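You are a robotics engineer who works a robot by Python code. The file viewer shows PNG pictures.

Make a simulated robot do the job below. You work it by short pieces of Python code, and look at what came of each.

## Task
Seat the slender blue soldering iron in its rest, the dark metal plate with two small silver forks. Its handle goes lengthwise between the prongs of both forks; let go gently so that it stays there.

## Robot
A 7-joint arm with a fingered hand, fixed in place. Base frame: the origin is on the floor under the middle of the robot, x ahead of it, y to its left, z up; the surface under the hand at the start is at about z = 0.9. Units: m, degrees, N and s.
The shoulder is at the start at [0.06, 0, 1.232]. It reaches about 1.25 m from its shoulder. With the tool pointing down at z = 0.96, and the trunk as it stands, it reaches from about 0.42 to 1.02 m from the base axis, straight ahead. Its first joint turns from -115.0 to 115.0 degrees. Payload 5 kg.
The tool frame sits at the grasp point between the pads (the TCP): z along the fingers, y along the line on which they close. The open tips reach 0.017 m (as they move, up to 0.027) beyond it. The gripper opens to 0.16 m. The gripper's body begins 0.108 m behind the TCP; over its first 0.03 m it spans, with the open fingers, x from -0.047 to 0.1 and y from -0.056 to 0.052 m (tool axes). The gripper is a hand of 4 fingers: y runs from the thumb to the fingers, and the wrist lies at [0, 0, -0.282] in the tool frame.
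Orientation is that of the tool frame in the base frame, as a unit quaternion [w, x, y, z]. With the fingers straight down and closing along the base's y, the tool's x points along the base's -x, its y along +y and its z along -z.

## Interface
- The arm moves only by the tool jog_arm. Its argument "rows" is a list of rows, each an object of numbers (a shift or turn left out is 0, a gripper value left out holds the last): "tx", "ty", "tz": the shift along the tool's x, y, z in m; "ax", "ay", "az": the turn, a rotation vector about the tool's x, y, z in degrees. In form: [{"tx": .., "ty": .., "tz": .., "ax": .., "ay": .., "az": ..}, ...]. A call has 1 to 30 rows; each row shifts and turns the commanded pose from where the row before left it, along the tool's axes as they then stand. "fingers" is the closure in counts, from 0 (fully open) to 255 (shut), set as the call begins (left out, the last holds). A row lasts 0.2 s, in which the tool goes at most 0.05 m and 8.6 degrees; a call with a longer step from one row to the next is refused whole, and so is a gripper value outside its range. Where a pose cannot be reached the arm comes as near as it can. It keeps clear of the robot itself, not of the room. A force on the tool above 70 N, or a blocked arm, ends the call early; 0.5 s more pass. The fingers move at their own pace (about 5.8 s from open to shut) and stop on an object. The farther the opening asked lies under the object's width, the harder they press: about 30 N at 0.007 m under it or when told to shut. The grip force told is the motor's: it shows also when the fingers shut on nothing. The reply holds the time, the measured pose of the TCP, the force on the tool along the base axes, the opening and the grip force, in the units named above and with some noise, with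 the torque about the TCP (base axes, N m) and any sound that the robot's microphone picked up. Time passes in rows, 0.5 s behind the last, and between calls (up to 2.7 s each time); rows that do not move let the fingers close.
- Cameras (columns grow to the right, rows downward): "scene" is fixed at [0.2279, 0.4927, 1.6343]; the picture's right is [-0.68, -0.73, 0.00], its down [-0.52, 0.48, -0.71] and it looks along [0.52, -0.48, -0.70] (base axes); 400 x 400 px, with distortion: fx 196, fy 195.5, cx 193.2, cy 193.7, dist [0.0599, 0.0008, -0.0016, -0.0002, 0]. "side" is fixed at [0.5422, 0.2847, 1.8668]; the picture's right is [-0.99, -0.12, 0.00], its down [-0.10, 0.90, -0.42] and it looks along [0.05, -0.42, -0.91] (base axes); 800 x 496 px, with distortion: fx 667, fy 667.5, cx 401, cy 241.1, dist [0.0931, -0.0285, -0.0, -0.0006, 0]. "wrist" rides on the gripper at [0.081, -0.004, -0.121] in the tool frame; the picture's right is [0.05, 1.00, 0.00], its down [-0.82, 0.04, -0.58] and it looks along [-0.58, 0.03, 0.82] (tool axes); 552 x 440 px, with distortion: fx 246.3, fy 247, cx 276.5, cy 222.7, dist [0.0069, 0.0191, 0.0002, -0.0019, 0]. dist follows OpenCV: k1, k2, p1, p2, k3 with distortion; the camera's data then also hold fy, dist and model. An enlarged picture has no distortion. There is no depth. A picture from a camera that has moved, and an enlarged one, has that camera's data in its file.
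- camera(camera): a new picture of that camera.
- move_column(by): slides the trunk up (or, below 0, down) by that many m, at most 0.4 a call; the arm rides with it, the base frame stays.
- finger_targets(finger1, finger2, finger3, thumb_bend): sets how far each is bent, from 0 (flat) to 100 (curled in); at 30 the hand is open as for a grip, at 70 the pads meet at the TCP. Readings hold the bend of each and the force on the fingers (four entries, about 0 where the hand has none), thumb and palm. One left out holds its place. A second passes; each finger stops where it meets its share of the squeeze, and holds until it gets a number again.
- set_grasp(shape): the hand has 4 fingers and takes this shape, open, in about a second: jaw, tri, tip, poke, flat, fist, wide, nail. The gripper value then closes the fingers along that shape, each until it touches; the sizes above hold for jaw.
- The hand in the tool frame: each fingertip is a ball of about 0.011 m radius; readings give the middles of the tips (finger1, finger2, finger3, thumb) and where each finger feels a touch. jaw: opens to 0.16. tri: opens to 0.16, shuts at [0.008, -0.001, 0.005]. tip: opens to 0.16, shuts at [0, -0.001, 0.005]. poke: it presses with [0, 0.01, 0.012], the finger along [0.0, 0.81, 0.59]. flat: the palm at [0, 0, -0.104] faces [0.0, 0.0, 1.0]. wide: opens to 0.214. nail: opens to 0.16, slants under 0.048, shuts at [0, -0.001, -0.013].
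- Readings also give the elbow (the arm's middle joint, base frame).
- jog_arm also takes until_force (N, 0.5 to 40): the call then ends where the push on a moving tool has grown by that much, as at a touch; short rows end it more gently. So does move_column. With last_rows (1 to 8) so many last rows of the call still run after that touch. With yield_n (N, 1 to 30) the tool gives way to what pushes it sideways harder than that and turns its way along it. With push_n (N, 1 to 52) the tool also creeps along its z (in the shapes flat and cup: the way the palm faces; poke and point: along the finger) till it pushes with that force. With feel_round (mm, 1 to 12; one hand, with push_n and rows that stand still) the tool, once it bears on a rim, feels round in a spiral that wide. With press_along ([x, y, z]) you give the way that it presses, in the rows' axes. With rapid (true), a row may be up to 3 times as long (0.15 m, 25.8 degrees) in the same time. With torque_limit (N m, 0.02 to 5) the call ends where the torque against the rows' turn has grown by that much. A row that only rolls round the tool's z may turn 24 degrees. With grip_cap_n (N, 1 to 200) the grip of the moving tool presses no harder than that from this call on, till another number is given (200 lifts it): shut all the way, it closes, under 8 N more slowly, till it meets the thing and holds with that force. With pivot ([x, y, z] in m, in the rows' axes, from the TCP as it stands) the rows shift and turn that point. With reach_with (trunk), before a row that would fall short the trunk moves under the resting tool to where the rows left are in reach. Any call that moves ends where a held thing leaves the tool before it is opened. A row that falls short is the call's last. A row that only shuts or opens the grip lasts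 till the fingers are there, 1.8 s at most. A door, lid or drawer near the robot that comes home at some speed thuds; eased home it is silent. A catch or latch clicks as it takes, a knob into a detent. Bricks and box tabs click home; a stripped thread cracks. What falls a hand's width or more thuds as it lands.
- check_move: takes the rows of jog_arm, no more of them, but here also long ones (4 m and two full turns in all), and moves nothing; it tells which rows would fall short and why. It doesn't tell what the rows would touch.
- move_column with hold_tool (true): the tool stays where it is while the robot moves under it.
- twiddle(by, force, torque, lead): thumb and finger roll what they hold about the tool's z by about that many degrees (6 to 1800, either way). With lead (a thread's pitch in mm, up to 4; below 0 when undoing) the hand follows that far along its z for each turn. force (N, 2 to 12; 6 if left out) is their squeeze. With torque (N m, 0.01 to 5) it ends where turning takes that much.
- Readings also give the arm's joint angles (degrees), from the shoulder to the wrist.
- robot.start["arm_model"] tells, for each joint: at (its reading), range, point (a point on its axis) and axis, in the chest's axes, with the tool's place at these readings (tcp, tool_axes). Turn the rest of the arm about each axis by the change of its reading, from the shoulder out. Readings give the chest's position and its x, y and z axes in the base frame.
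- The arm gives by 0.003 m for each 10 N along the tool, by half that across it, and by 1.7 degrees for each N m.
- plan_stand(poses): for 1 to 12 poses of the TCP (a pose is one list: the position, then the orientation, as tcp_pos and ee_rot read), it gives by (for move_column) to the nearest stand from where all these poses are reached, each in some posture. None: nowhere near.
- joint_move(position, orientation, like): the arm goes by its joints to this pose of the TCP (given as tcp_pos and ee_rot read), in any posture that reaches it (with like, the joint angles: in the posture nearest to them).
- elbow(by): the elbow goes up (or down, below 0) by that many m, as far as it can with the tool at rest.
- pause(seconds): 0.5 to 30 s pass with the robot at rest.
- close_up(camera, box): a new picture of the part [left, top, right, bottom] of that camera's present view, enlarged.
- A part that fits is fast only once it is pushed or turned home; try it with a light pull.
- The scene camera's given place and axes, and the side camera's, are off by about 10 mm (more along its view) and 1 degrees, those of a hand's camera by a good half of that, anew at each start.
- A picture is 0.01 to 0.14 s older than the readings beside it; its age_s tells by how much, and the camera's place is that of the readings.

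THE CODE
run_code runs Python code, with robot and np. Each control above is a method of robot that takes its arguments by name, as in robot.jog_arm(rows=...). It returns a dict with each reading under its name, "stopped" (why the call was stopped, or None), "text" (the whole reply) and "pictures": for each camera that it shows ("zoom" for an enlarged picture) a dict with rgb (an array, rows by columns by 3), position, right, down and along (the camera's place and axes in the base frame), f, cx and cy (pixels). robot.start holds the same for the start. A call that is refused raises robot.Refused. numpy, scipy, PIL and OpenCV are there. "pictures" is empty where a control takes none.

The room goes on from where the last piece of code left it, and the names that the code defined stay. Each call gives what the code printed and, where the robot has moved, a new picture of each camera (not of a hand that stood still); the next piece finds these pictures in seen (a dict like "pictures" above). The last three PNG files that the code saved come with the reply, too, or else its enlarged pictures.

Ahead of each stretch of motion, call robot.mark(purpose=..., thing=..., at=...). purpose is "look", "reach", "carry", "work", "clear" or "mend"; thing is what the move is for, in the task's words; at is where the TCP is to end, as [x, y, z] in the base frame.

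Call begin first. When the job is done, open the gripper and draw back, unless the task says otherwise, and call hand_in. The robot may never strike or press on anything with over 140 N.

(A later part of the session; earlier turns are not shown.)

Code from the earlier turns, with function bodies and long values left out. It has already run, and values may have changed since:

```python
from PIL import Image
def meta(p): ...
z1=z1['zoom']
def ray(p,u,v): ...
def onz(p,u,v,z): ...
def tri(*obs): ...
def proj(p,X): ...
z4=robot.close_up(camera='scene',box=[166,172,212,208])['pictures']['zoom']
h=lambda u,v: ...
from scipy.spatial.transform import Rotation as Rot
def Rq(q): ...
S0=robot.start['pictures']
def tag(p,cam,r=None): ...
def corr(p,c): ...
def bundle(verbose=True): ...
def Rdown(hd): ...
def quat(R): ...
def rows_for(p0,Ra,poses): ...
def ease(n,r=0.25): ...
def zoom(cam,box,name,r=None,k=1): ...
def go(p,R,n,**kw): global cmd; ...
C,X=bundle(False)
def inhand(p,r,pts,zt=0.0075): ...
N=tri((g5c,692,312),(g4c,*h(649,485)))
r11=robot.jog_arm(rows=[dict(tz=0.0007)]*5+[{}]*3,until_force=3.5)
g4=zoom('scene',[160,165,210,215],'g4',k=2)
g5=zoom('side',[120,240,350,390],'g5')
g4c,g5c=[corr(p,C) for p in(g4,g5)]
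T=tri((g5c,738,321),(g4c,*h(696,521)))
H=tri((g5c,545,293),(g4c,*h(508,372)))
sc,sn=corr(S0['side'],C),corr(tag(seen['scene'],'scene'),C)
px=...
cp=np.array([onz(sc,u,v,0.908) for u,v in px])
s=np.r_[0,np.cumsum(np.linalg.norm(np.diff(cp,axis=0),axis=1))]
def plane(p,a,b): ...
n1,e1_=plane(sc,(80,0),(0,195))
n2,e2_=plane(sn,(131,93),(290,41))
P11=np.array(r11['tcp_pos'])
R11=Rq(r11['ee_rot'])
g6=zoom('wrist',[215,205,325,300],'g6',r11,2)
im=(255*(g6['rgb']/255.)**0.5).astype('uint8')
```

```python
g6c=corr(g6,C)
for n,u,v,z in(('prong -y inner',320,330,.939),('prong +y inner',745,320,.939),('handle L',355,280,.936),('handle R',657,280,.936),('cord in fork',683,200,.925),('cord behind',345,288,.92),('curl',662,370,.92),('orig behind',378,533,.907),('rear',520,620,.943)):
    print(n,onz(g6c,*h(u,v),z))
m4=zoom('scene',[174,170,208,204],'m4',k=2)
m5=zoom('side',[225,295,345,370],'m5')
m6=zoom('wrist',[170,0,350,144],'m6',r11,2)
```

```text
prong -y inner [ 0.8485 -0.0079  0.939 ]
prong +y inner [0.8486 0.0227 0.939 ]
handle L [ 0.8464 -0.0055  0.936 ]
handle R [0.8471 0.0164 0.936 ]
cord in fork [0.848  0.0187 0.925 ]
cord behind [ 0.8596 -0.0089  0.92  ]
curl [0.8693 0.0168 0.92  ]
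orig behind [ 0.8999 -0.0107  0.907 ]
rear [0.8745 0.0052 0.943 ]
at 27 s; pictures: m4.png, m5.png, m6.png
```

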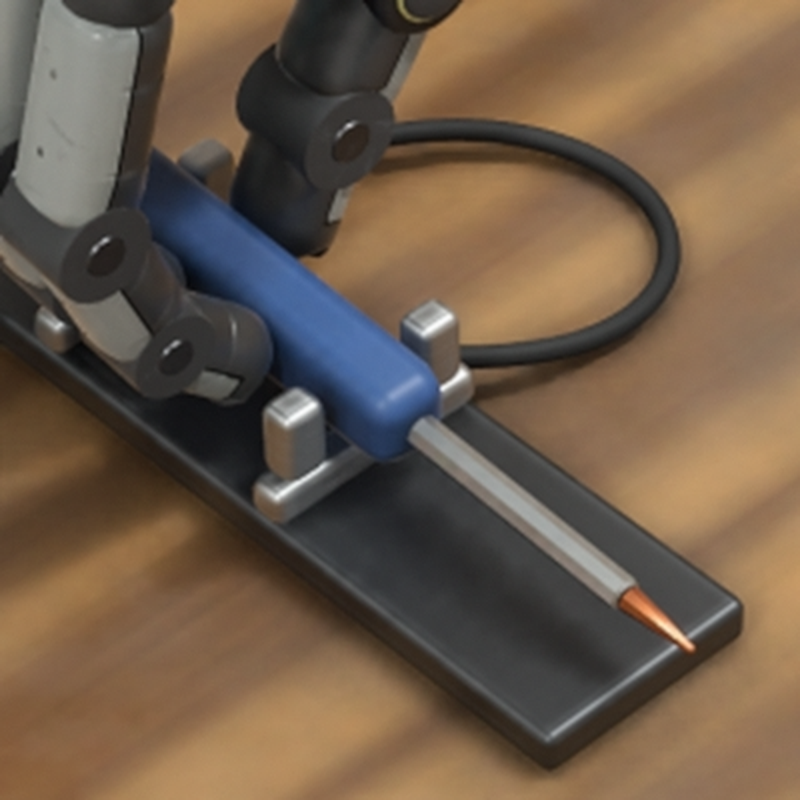

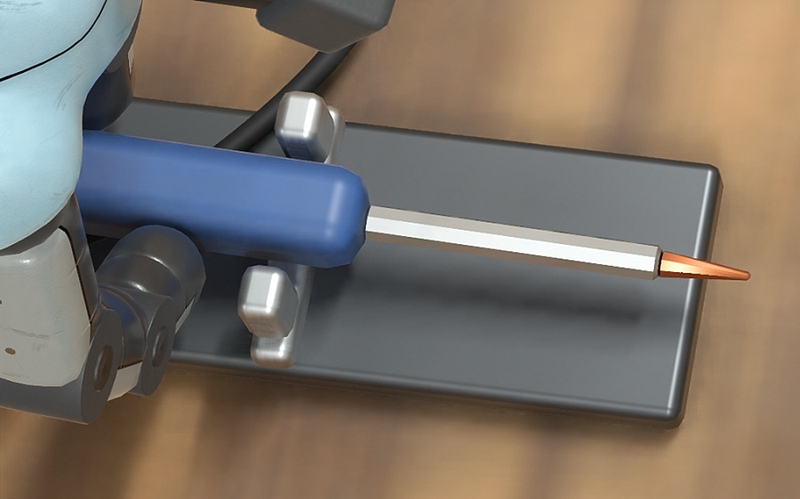

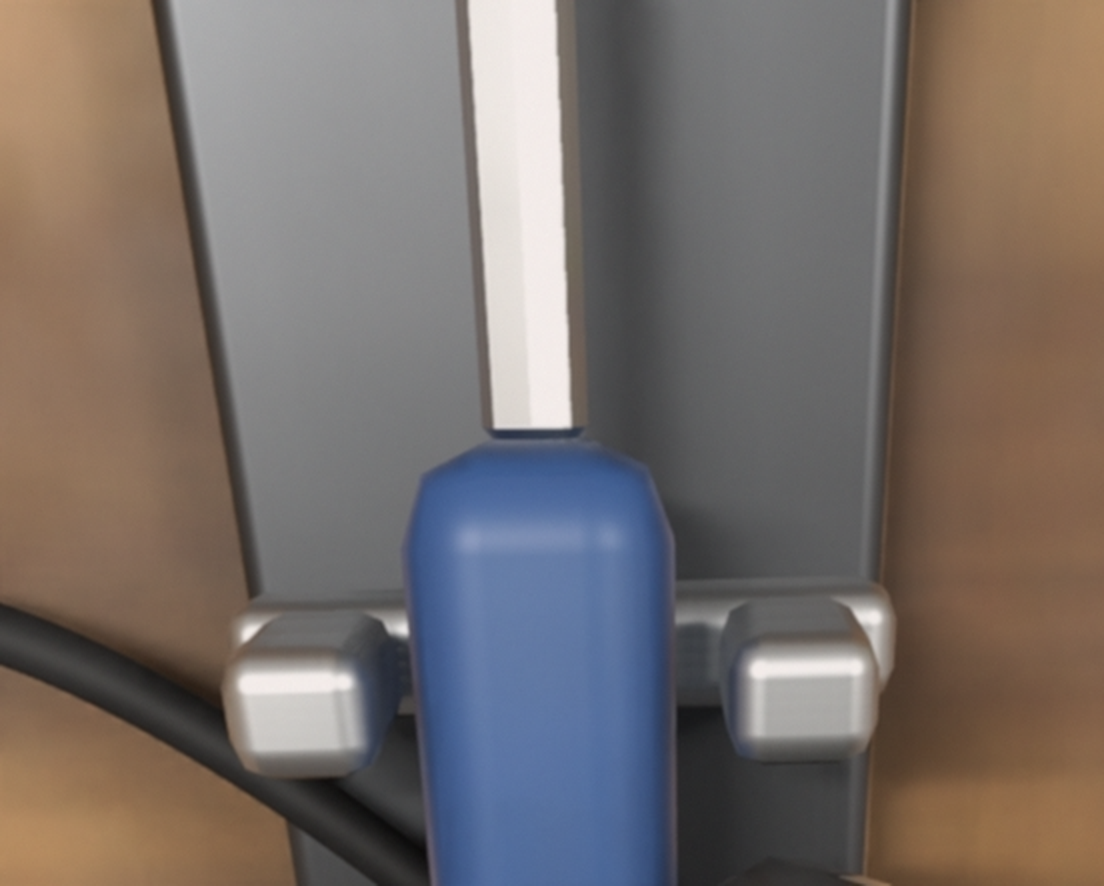

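```python
m4c,m5c,m6c=[corr(p,C) for p in(m4,m5,m6)]
T=tri((m5c,750,276),(m4c,*h(694,651)))[0];N=tri((m5c,659,263),(m4c,*h(626,597)))[0];H=tri((m5c,367,222),(m4c,*h(419,428)))[0]
print(T,N,H)
def line(*pl):
    A=np.array([n/np.linalg.norm(n) for n,_ in pl]);d=np.linalg.svd(A)[2][-1];d*=np.sign(d[0]);return np.degrees([np.arctan2(d[1],d[0]),np.arcsin(d[2])])
ps=plane(m5c,(367,222),(750,276));pc=plane(m4c,h(419,428),h(694,651));pw=plane(m6c,h(516,0),h(535,425))
print('yaw,pitch',line(ps,pc),line(pw,pc),line(ps,pc,pw))
# handle's far top edge against the two far-side prongs, in the scene view
a,b=np.array(h(232,207)),np.array(h(400,343))
for n,(u,v) in(('far',(232,207)),('near',(400,343))):
    o,d=ray(m4c,*h(u,v));y=0.0075-0.008 if n=='far' else 0.009-0.008;print(n,o+d*(y-o[1])/d[1])
```

```text
[0.6674 0.0113 0.9291] [0.6875 0.011  0.9299] [0.7517 0.0103 0.9335]
yaw,pitch [-0.6315  3.0752] [-1.0438  2.4421] [-0.9599  2.4544]
far [ 0.8239 -0.0005  0.9441]
near [0.7674 0.001  0.9419]
at 27 s; pictures: none, as the robot has not moved
```

```python
robot.mark(purpose='mend',thing="soldering iron's cord caught in the fork",at=[0.75,-0.2,1.3])
r12=robot.finger_targets(finger2=78,thumb_bend=77);print(r12['text'])
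```

```text
time: 28.3
tcp_pos: [0.8214, 0.0079, 0.9477]
ee_rot: [-0.002, 0.04, 0.999, 0.002]
wrist_force: [-1.1, -1.7, 2.4]
mean force: [-1.22, -2.09, 2.63]
torque: [0.0, 0.05, -0.08]
opening: 0.0329
gripper_force: 11.9
shape: fingers
bend: [66.0, 64.0, 37.0, 68.0]
finger forces: [3.2, 8.0, 0.0, 0.0, 13.6, 0.0]
fingertips: [[0.0293, 0.0192, 0.0071], [-0.0002, 0.021, 0.0087], [-0.03, 0.0756, 0.0103], [0.0008, -0.0179, 0.005]]
touch: [[0.03, 0.0109, 0.0063], [-0.0007, 0.0127, 0.0069], -, [0.0014, -0.0085, 0.0065]]
joint angles: [6.6, 49.9, 11.0, 85.7, -11.5, 45.7, -76.8]
elbow: [0.4669, -0.0393, 1.5224]
trunk travel left (down, up): [-0.587, 0.403]
chest position: [0.0003, 0.0003, 1.2322]
chest axes: [[1.0, 0.0, 0.0001], [0.0, 1.0, 0.0001], [-0.0001, -0.0001, 1.0]]
at 28 s; pictures: scene, wrist, side
```

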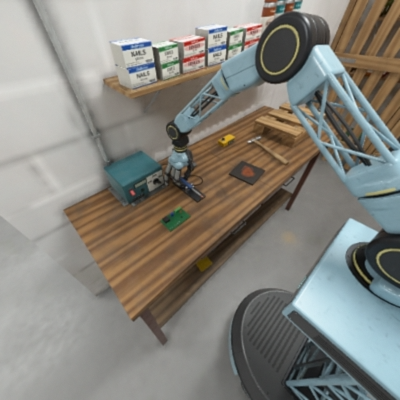

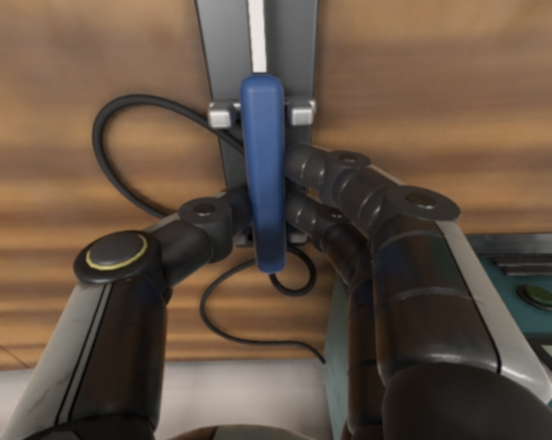

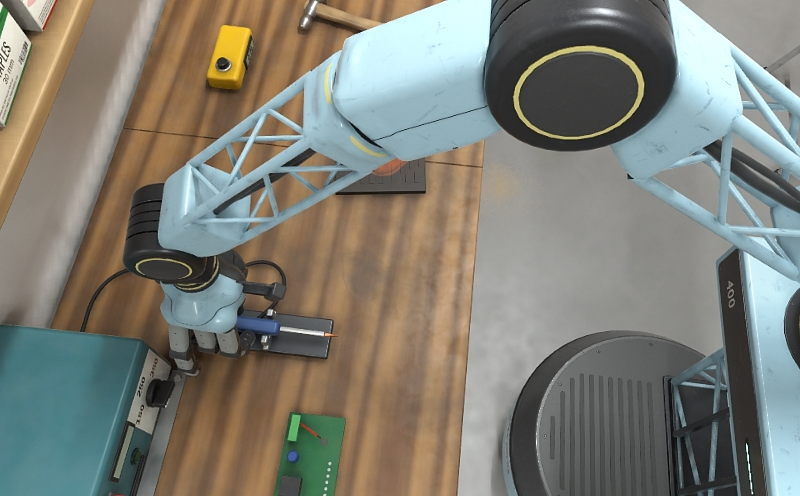

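```python
from scipy.interpolate import PchipInterpolator
cmd=(np.array([0.823,0.010,0.9455]),Rdown(175.6))
def path(way,n,R=None,ramp=0.3,**kw):
    global cmd
    W=np.array([cmd[0]]+list(way),float);d=np.r_[0,np.cumsum(np.linalg.norm(np.diff(W,axis=0),axis=1))]
    f=PchipInterpolator(d/d[-1],W);R=cmd[1] if R is None else R;rv=Rot.from_matrix(cmd[1].T@R).as_rotvec()
    poses=[(f(min(s,1)),cmd[1]@Rot.from_rotvec(rv*s).as_matrix()) for s in ease(n,ramp)]
    r=robot.jog_arm(rows=rows_for(cmd[0],cmd[1],poses),**kw);cmd=poses[-1];return r
robot.mark(purpose='mend',thing="soldering iron's cord caught in the fork",at=[0.76,-0.19,1.27])
r13=path([[0.822,0.009,0.99],[0.79,-0.04,1.08],[0.76,-0.19,1.27]],22);print(r13['text'])
n4=zoom('scene',[140,70,280,210],'n4',k=2)
n5=zoom('side',[50,130,400,380],'n5')
```

```text
time: 33.0
tcp_pos: [0.76, -0.1911, 1.2696]
ee_rot: [-0.002, 0.039, 0.999, 0.002]
wrist_force: [0.1, 0.1, 0.0]
torque: [0.02, 0.0, 0.02]
opening: 0.033
gripper_force: 11.4
shape: fingers
bend: [65.0, 64.0, 37.0, 68.0]
finger forces: [2.9, 8.7, 0.0, 0.1, 11.7, 0.0]
fingertips: [[0.0293, 0.0192, 0.0071], [-0.0002, 0.021, 0.0087], [-0.0306, 0.0748, 0.0103], [0.0008, -0.0179, 0.005]]
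touch: [[0.029, 0.0108, 0.0061], [-0.0005, 0.0129, 0.0074], -, [0.0018, -0.0073, 0.0066]]
joint angles: [24.5, 28.7, 13.6, 79.7, -6.6, 72.6, -96.1]
elbow: [0.317, -0.106, 1.6501]
joints allow a turn about the tool's z of: [310.0, -110.0]
trunk travel left (down, up): [-0.587, 0.403]
chest position: [0.0006, 0.0003, 1.2322]
chest axes: [[1.0, 0.0, -0.0001], [0.0, 1.0, 0.0], [0.0001, 0.0, 1.0]]
at 34 s; pictures: scene, wrist, side, n4.png, n5.png
```

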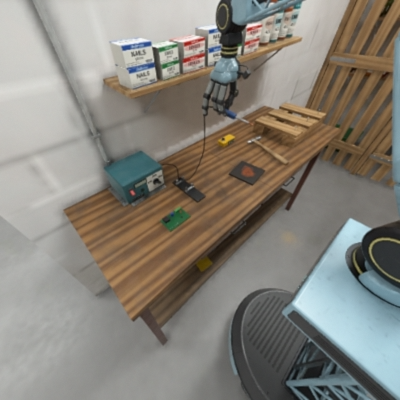

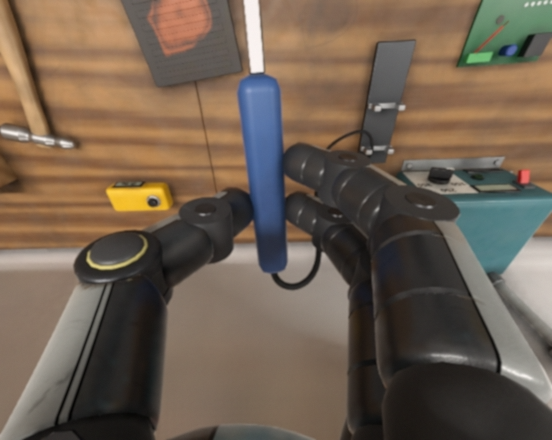

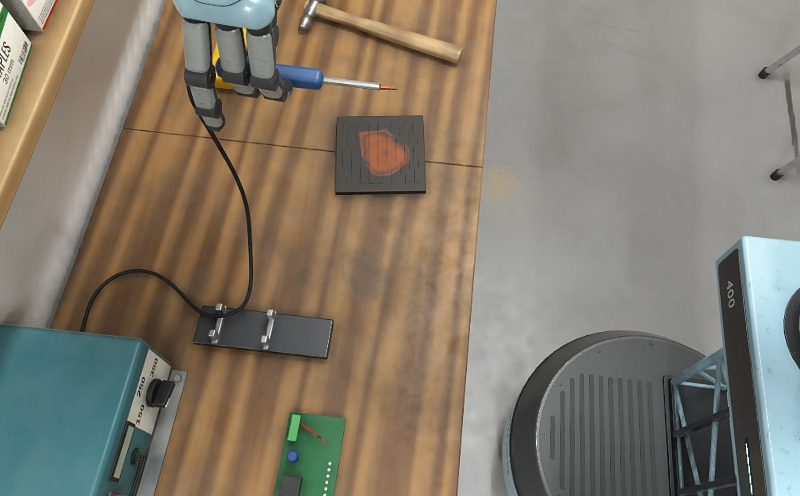

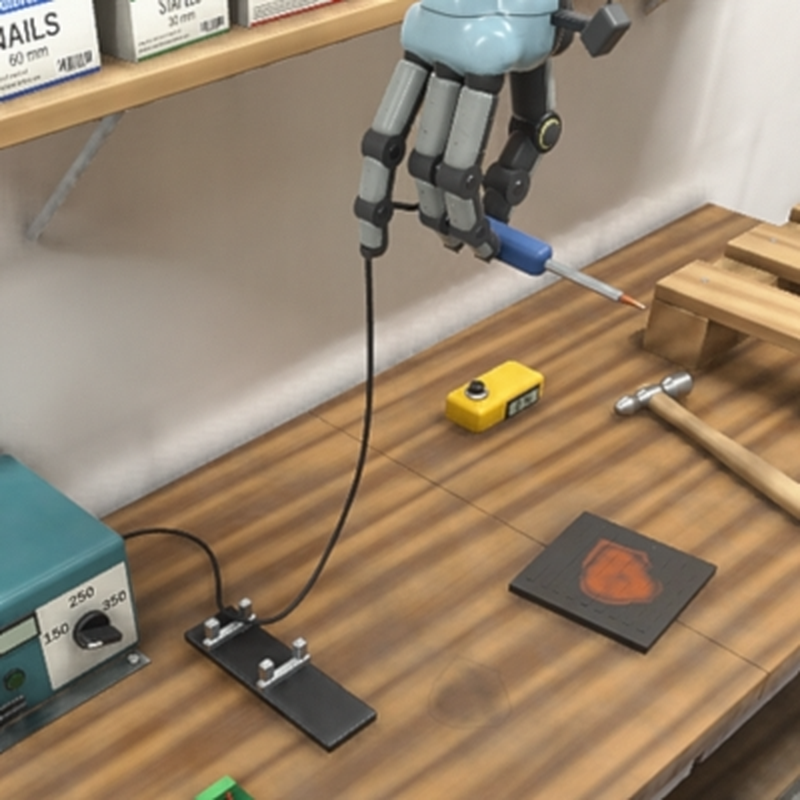

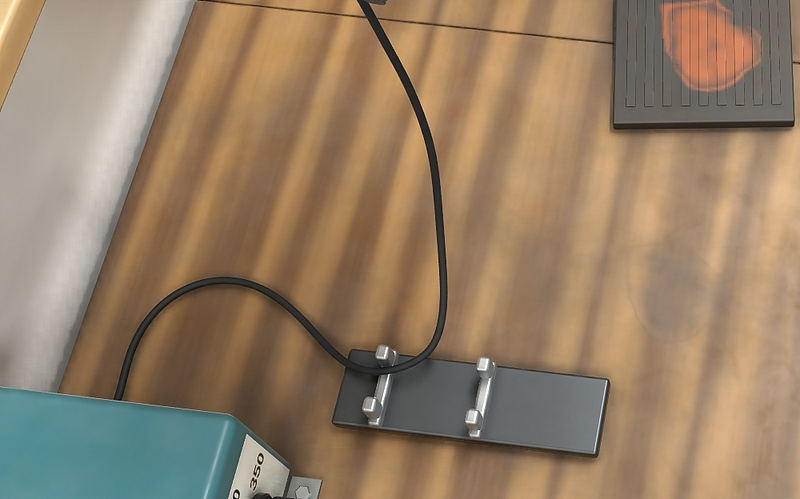

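```python
robot.mark(purpose='mend',thing="soldering iron's cord caught in the fork",at=[0.76,-0.2,1.35])
r14=path([[0.76,-0.2,1.35]],8);print(r14['text'])
n4=zoom('scene',[140,70,280,210],'n4',k=2)
n5=zoom('side',[50,130,400,380],'n5')
```

```text
time: 35.7
tcp_pos: [0.7582, -0.2003, 1.349]
ee_rot: [-0.002, 0.039, 0.999, 0.002]
wrist_force: [-0.1, 0.1, -1.1]
torque: [-0.04, 0.02, -0.04]
opening: 0.033
gripper_force: 11.5
shape: fingers
bend: [65.0, 64.0, 37.0, 68.0]
finger forces: [2.9, 8.8, 0.1, 0.0, 11.7, 0.1]
fingertips: [[0.0293, 0.0192, 0.0071], [-0.0002, 0.021, 0.0087], [-0.0306, 0.0748, 0.0103], [0.0008, -0.0179, 0.005]]
touch: [[0.0287, 0.0111, 0.0059], [-0.0007, 0.0128, 0.0084], -, [0.0015, -0.0088, 0.0053]]
joint angles: [24.8, 27.5, 13.7, 71.6, -6.2, 81.8, -97.3]
elbow: [0.307, -0.1001, 1.6576]
joints allow a turn about the tool's z of: [290.0, -80.0]
trunk travel left (down, up): [-0.587, 0.403]
chest position: [0.0005, 0.0003, 1.2322]
chest axes: [[1.0, 0.0, 0.0], [0.0, 1.0, 0.0], [0.0, 0.0, 1.0]]
at 36 s; pictures: scene, wrist, side, n4.png, n5.png
```

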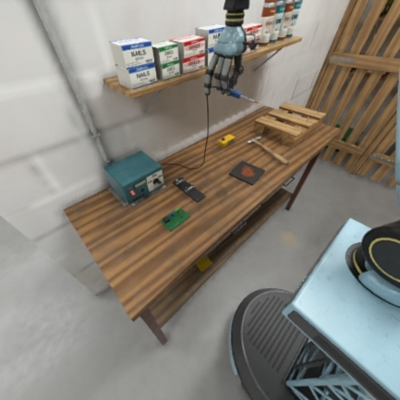

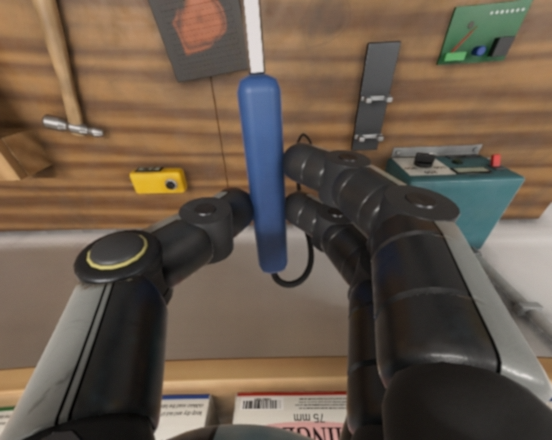

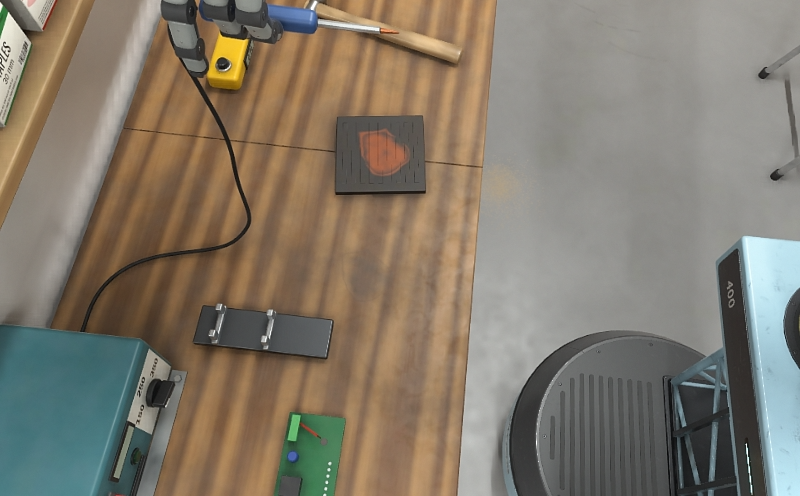

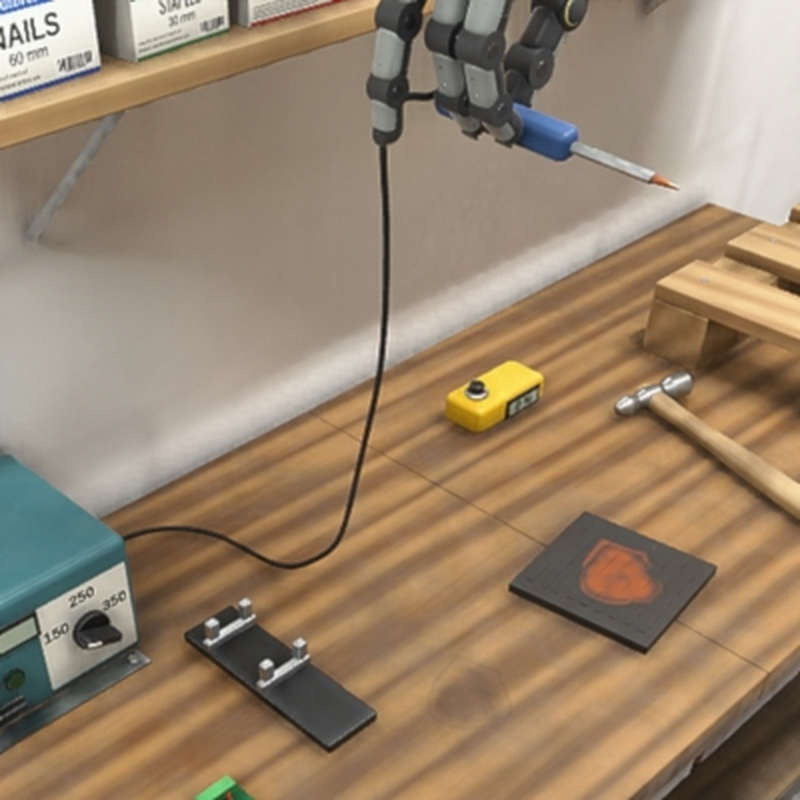

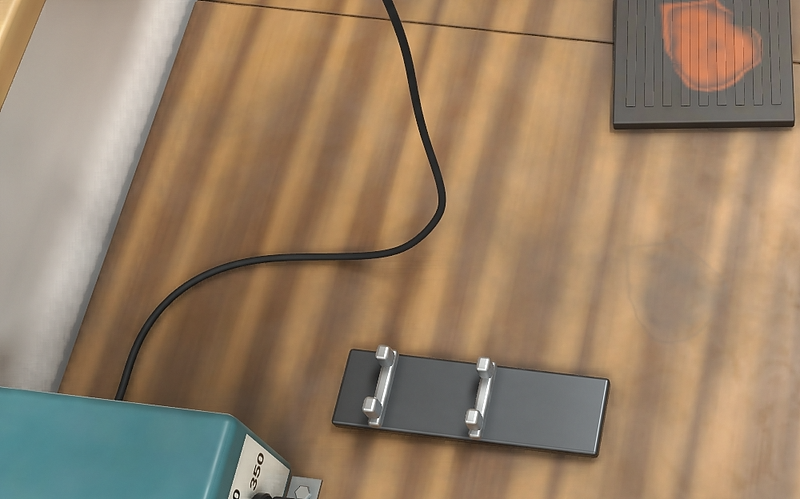

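```python
robot.mark(purpose='carry',thing='soldering iron',at=[0.822,0.008,0.943])
r15=path([[0.775,-0.225,1.2],[0.80,-0.2,1.08],[0.825,-0.14,1.01],[0.845,-0.055,0.977]],22);print(r15['text'])
n4=zoom('scene',[150,135,230,215],'n4',k=2)
n5=zoom('side',[50,160,400,400],'n5')
n6=zoom('wrist',[100,60,460,350],'n6',r15,2)
```

```text
time: 41.2
tcp_pos: [0.8439, -0.0553, 0.9751]
ee_rot: [-0.001, 0.04, 0.999, 0.002]
wrist_force: [-0.9, 0.0, 0.8]
torque: [0.0, -0.03, 0.01]
opening: 0.033
gripper_force: 11.1
shape: fingers
bend: [65.0, 64.0, 37.0, 68.0]
finger forces: [2.9, 8.8, 0.0, 0.0, 11.6, 0.1]
fingertips: [[0.0293, 0.0192, 0.0071], [-0.0002, 0.021, 0.0087], [-0.0306, 0.0748, 0.0103], [0.0008, -0.0179, 0.005]]
touch: [[0.0285, 0.0114, 0.0057], [-0.001, 0.0125, 0.009], -, [0.0017, -0.0084, 0.0065]]
joint angles: [11.0, 50.0, 11.2, 80.9, -10.9, 50.3, -82.3]
elbow: [0.4626, -0.0703, 1.5221]
joints allow a turn about the tool's z of: [300.0, -120.0]
trunk travel left (down, up): [-0.587, 0.403]
chest position: [0.0005, 0.0003, 1.2322]
chest axes: [[1.0, 0.0, -0.0001], [0.0, 1.0, 0.0], [0.0001, 0.0, 1.0]]
at 41 s; pictures: scene, wrist, side, n4.png, n5.png, n6.png
```

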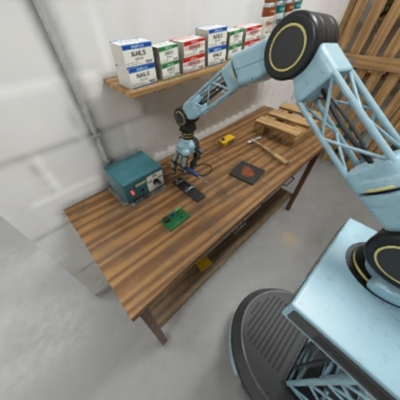

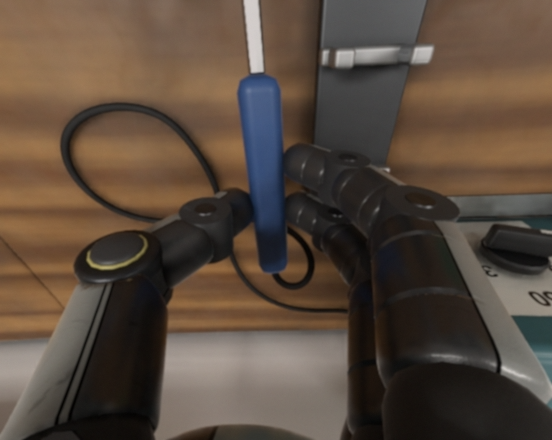

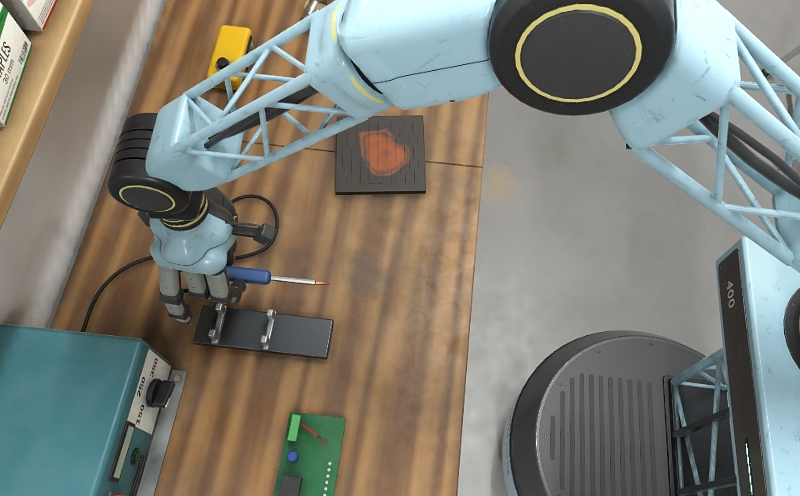

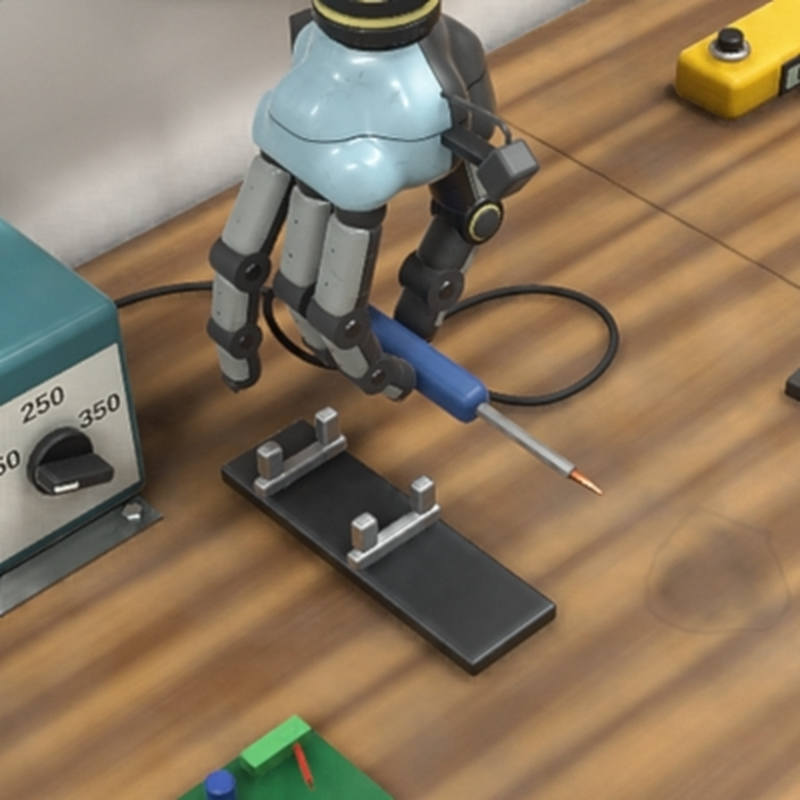

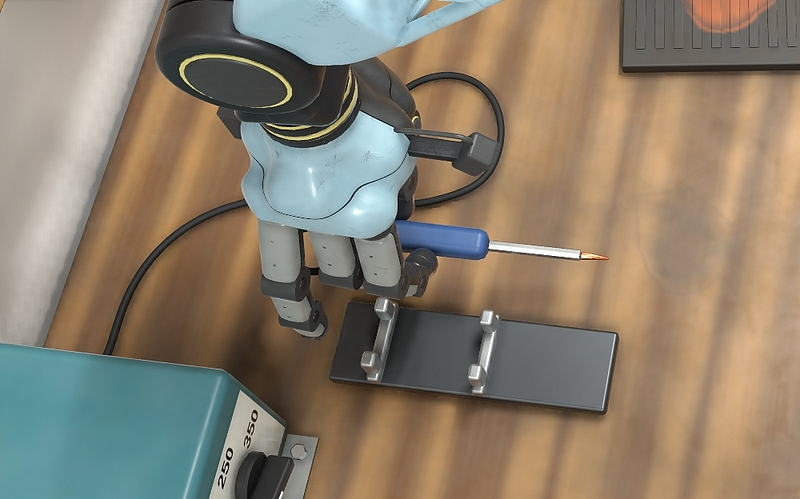

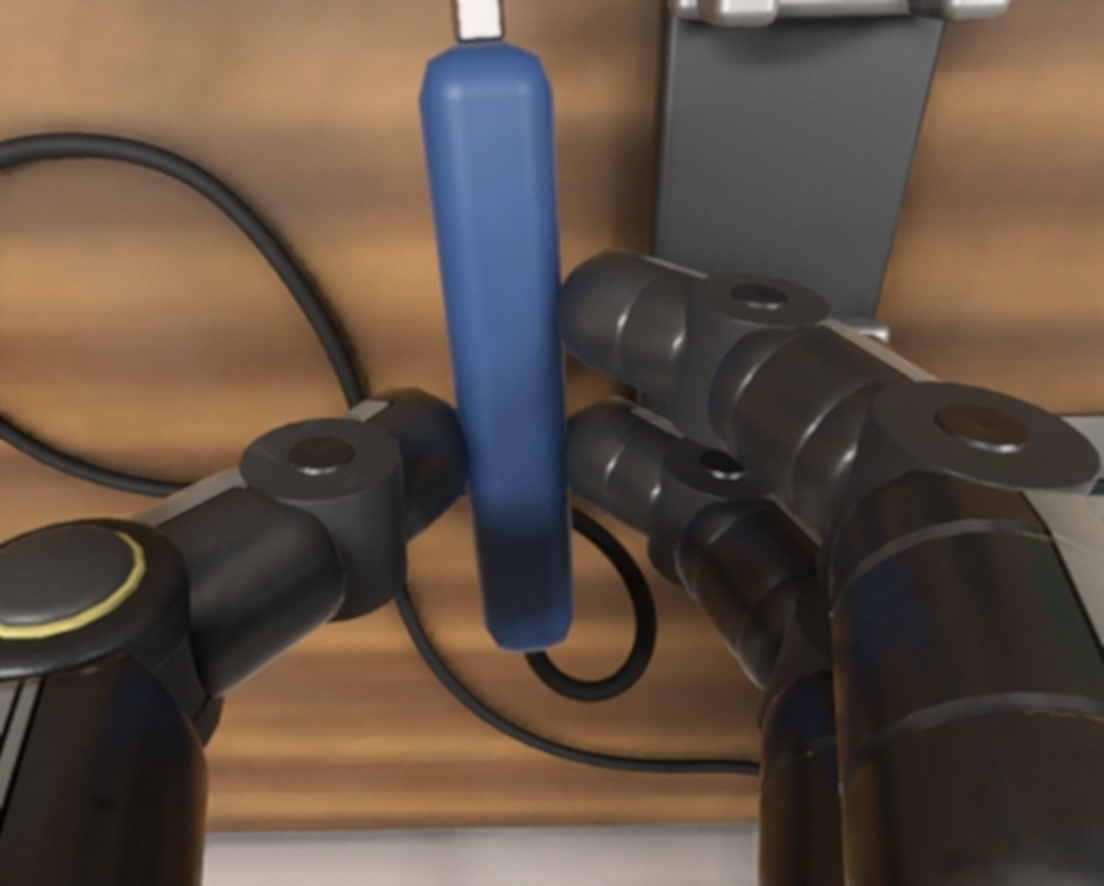

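```python
L=inhand(n6,r15,[h(*q) for q in((420,105),(552,102))],0.013)+inhand(n6,r15,[h(*q) for q in((484,622),(573,618))],0.009)
m1=(L[0]+L[1])/2;m2=(L[2]+L[3])/2;yaw=np.degrees(np.arctan2(*(m1-m2)[1::-1]));y0=m2[1]+(m1[1]-m2[1])*(0-m2[0])/(m1[0]-m2[0])
print(m1,m2,yaw,y0,np.linalg.norm(L[0]-L[1]),np.linalg.norm(L[2]-L[3]))
ty=0.0076-y0;hd=180+yaw;print(ty,hd)
assert abs(ty-0.008)<0.004 and abs(hd-175)<3
r16=path([[0.838,-0.012,0.973],[0.8235,ty,0.967]],10,R=Rdown(hd));print(r16['text'])
g6=zoom('wrist',[130,60,410,300],'g6',r16,2)
g4=zoom('scene',[160,165,210,215],'g4',k=2)
g5=zoom('side',[120,240,350,390],'g5')
```

```text
[ 0.0595 -0.0049  0.013 ] [-0.0517  0.007   0.009 ] -6.114988481672384 0.0014864952851625802 0.021243455007062085 0.021596254013180632
0.00611350471483742 173.88501151832762
time: 43.7
tcp_pos: [0.823, 0.0064, 0.9659]
ee_rot: [0.0, 0.052, 0.999, 0.001]
wrist_force: [0.0, -0.1, -0.8]
torque: [0.0, -0.01, -0.01]
opening: 0.033
gripper_force: 11.5
shape: fingers
bend: [65.0, 64.0, 37.0, 68.0]
finger forces: [2.9, 8.9, 0.0, 0.0, 11.7, 0.1]
fingertips: [[0.0293, 0.0192, 0.0071], [-0.0002, 0.021, 0.0087], [-0.0306, 0.0748, 0.0103], [0.0008, -0.0179, 0.005]]
touch: [[0.0294, 0.0109, 0.0058], [-0.001, 0.0127, 0.0084], -, [0.0006, -0.0081, 0.0065]]
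joint angles: [5.9, 48.4, 9.6, 85.6, -9.7, 46.9, -76.8]
elbow: [0.4603, -0.0355, 1.5307]
joints allow a turn about the tool's z of: [290.0, -130.0]
trunk travel left (down, up): [-0.587, 0.403]
chest position: [0.0006, 0.0008, 1.2328]
chest axes: [[1.0, 0.0, -0.0003], [0.0, 1.0, -0.0001], [0.0003, 0.0001, 1.0]]
at 44 s; pictures: scene, wrist, side, g6.png, g4.png, g5.png
```

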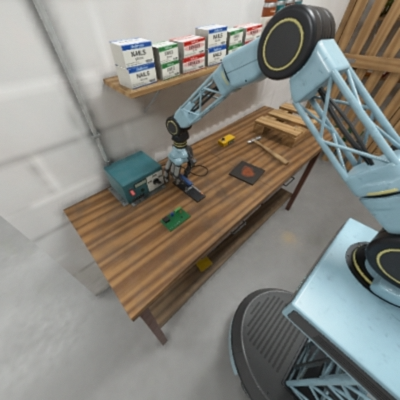

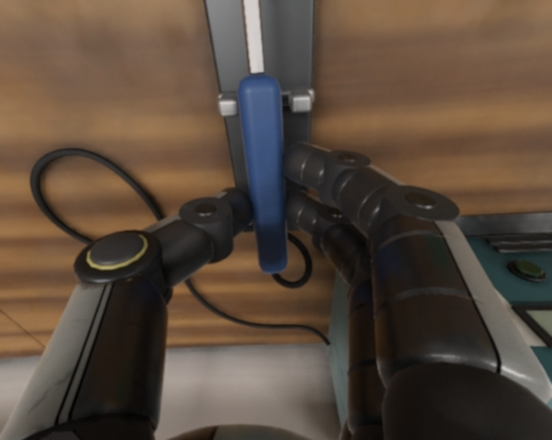

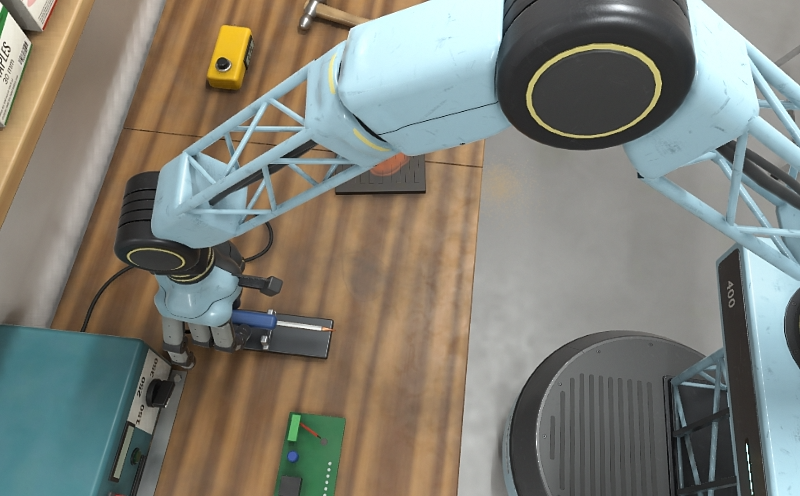

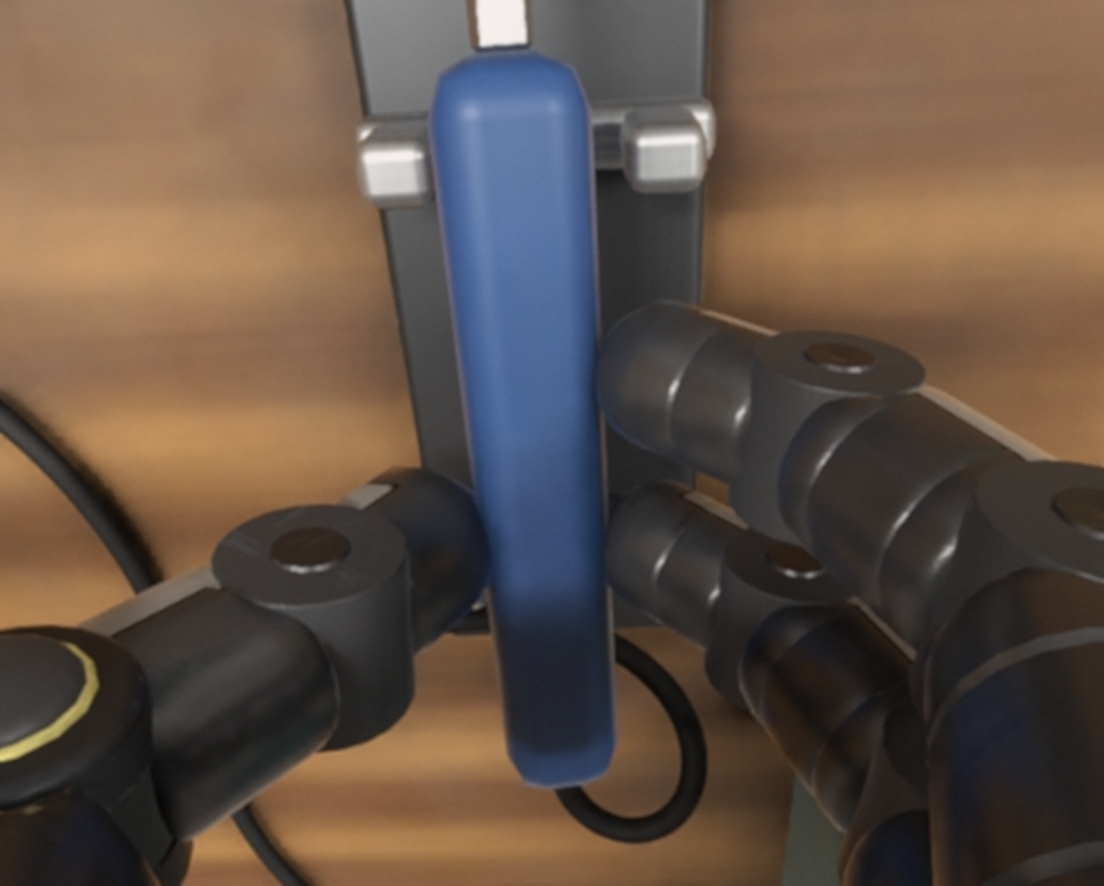

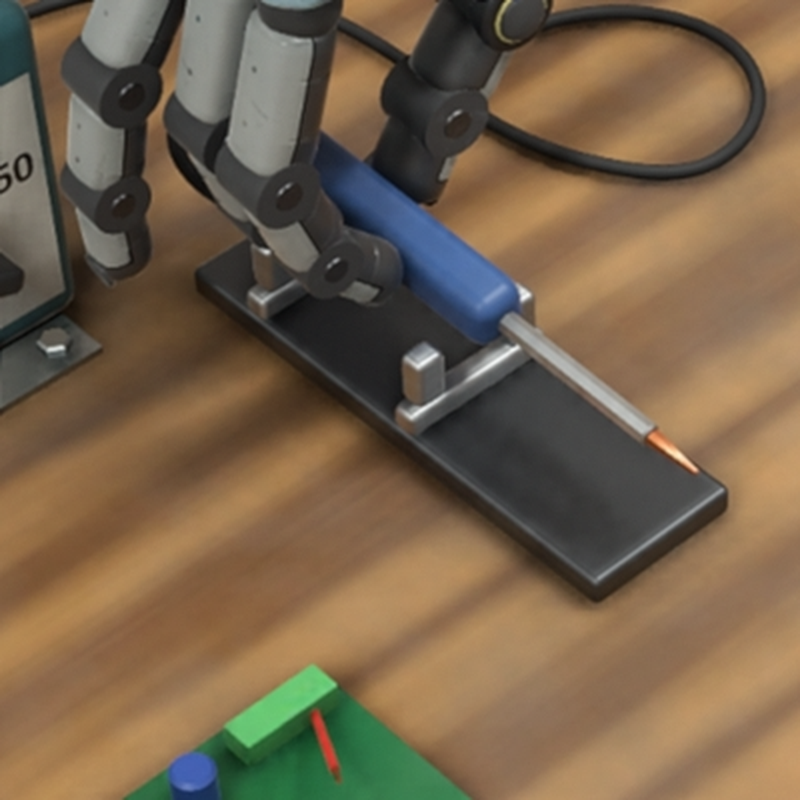

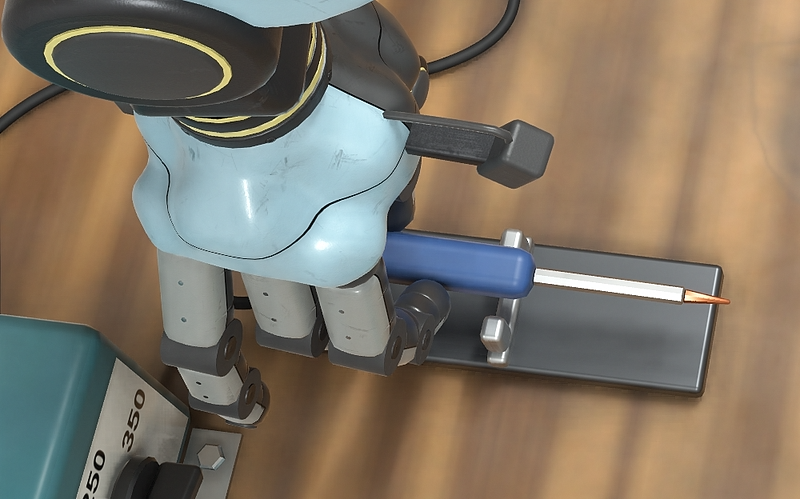

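```python
R16=Rq(r16['ee_rot']);P16=np.array(r16['tcp_pos']);print([P16+R16@np.array(f) for f in r16['fingertips']])
g6c,g4c,g5c=[corr(p,C) for p in(g6,g4,g5)]
T=tri((g5c,730,302),(g4c,*h(698,472)))[0];H=tri((g5c,533,276),(g4c,*h(507,322)))[0];print(T,H)
A,B=onz(g6c,*h(360,175),0.938),onz(g6c,*h(705,160),0.938);print('prongs',A,B,(A+B)/2)
L=inhand(g6,r16,[h(*q) for q in((431,125),(590,120))],0.013)+inhand(g6,r16,[h(*q) for q in((507,750),(615,745))],0.009)
m1=(L[0]+L[1])/2;m2=(L[2]+L[3])/2;print(P16+R16@m1,P16+R16@m2)
print('plate edge',onz(g6c,*h(347,0),.909),onz(g6c,*h(421,460),.909))
q6=zoom('wrist',[215,195,325,290],'q6',r16,2)
im=(255*(q6['rgb']/255.)**0.5).astype('uint8');Image.fromarray(im).resize((1104,886),Image.LANCZOS).save('q6.png')
```

```text
[array([0.7959, 0.0286, 0.9588]), array([0.8254, 0.0273, 0.9572]), array([0.8612, 0.0776, 0.9557]), array([ 0.8203, -0.0113,  0.9609])]
[0.6695 0.0087 0.9477] [0.7545 0.0081 0.9513]
prongs [ 0.7705 -0.0167  0.938 ] [0.7713 0.0356 0.938 ] [0.7709 0.0094 0.938 ]
[0.7626 0.0077 0.9529] [0.8742 0.0074 0.9569]
plate edge [ 0.7492 -0.0202  0.909 ] [ 0.833  -0.0207  0.909 ]
at 44 s; pictures: q6.png
```

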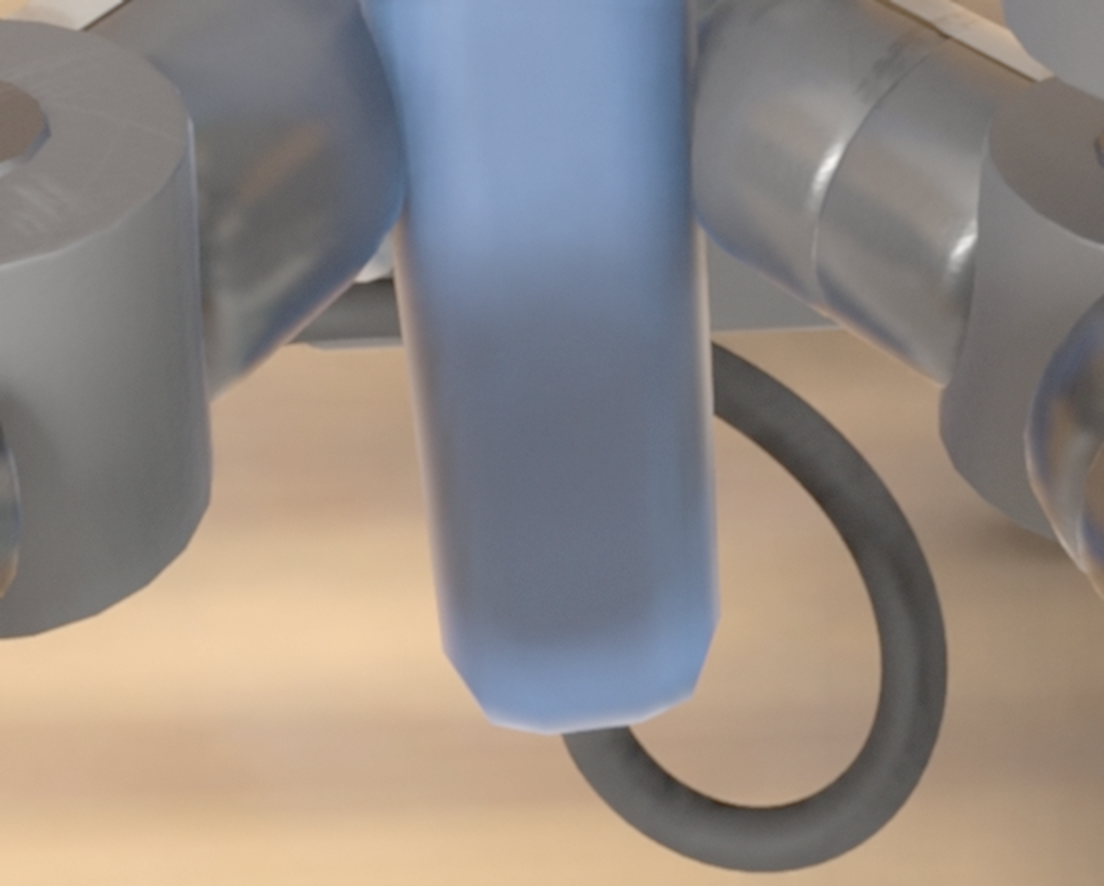

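```python
robot.mark(purpose='carry',thing='soldering iron',at=[0.8215,0.008,0.943])
Rl=cmd[1]@Rot.from_euler('y',2.3,degrees=True).as_matrix();rv=Rot.from_matrix(cmd[1].T@Rl).as_rotvec()
dz=np.cumsum([0.002,0.003,0.004,0.004,0.003,0.002]+[0.0009]*8);poses=[]
for i,d in enumerate(dz):
    s=min(1,(i+1)/3);poses.append((cmd[0]+np.array([-0.0015*s,0.0016*s,-d]),cmd[1]@Rot.from_rotvec(rv*min(1,(i+1)/5)).as_matrix()))
r17=robot.jog_arm(rows=rows_for(cmd[0],cmd[1],poses),until_force=2.5);print(r17['text'])
g6=zoom('wrist',[130,60,410,300],'g6',r17,2)
m4=zoom('scene',[174,170,208,204],'m4',k=2)
m5=zoom('side',[225,295,345,370],'m5')
```

```text
time: 46.8
tcp_pos: [0.8211, 0.0073, 0.9448]
ee_rot: [-0.018, 0.052, 0.998, 0.003]
wrist_force: [0.7, 0.4, -0.4]
torque: [0.0, 0.0, 0.02]
opening: 0.0329
gripper_force: 12.3
shape: fingers
bend: [66.0, 64.0, 37.0, 68.0]
finger forces: [3.0, 8.9, 0.0, 0.0, 11.8, 0.0]
fingertips: [[0.0293, 0.0192, 0.0071], [-0.0002, 0.021, 0.0087], [-0.0306, 0.0748, 0.0103], [0.0008, -0.0179, 0.005]]
touch: [[0.0291, 0.0108, 0.0064], [-0.0013, 0.0125, 0.0079], -, [0.0009, -0.0081, 0.0061]]
joint angles: [5.9, 50.8, 9.8, 84.0, -9.5, 47.9, -77.1]
elbow: [0.4743, -0.0352, 1.5157]
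joints allow a turn about the tool's z of: [290.0, -120.0]
trunk travel left (down, up): [-0.588, 0.402]
chest position: [0.0005, 0.0008, 1.2328]
chest axes: [[1.0, 0.0, -0.0001], [0.0, 1.0, -0.0001], [0.0001, 0.0001, 1.0]]
stopped in row 13: the force on the tool changed by as much as was asked; the commanded pose now lies on the row's line, as far along as the tool got
at 47 s; pictures: scene, wrist, side, g6.png, m4.png, m5.png
```

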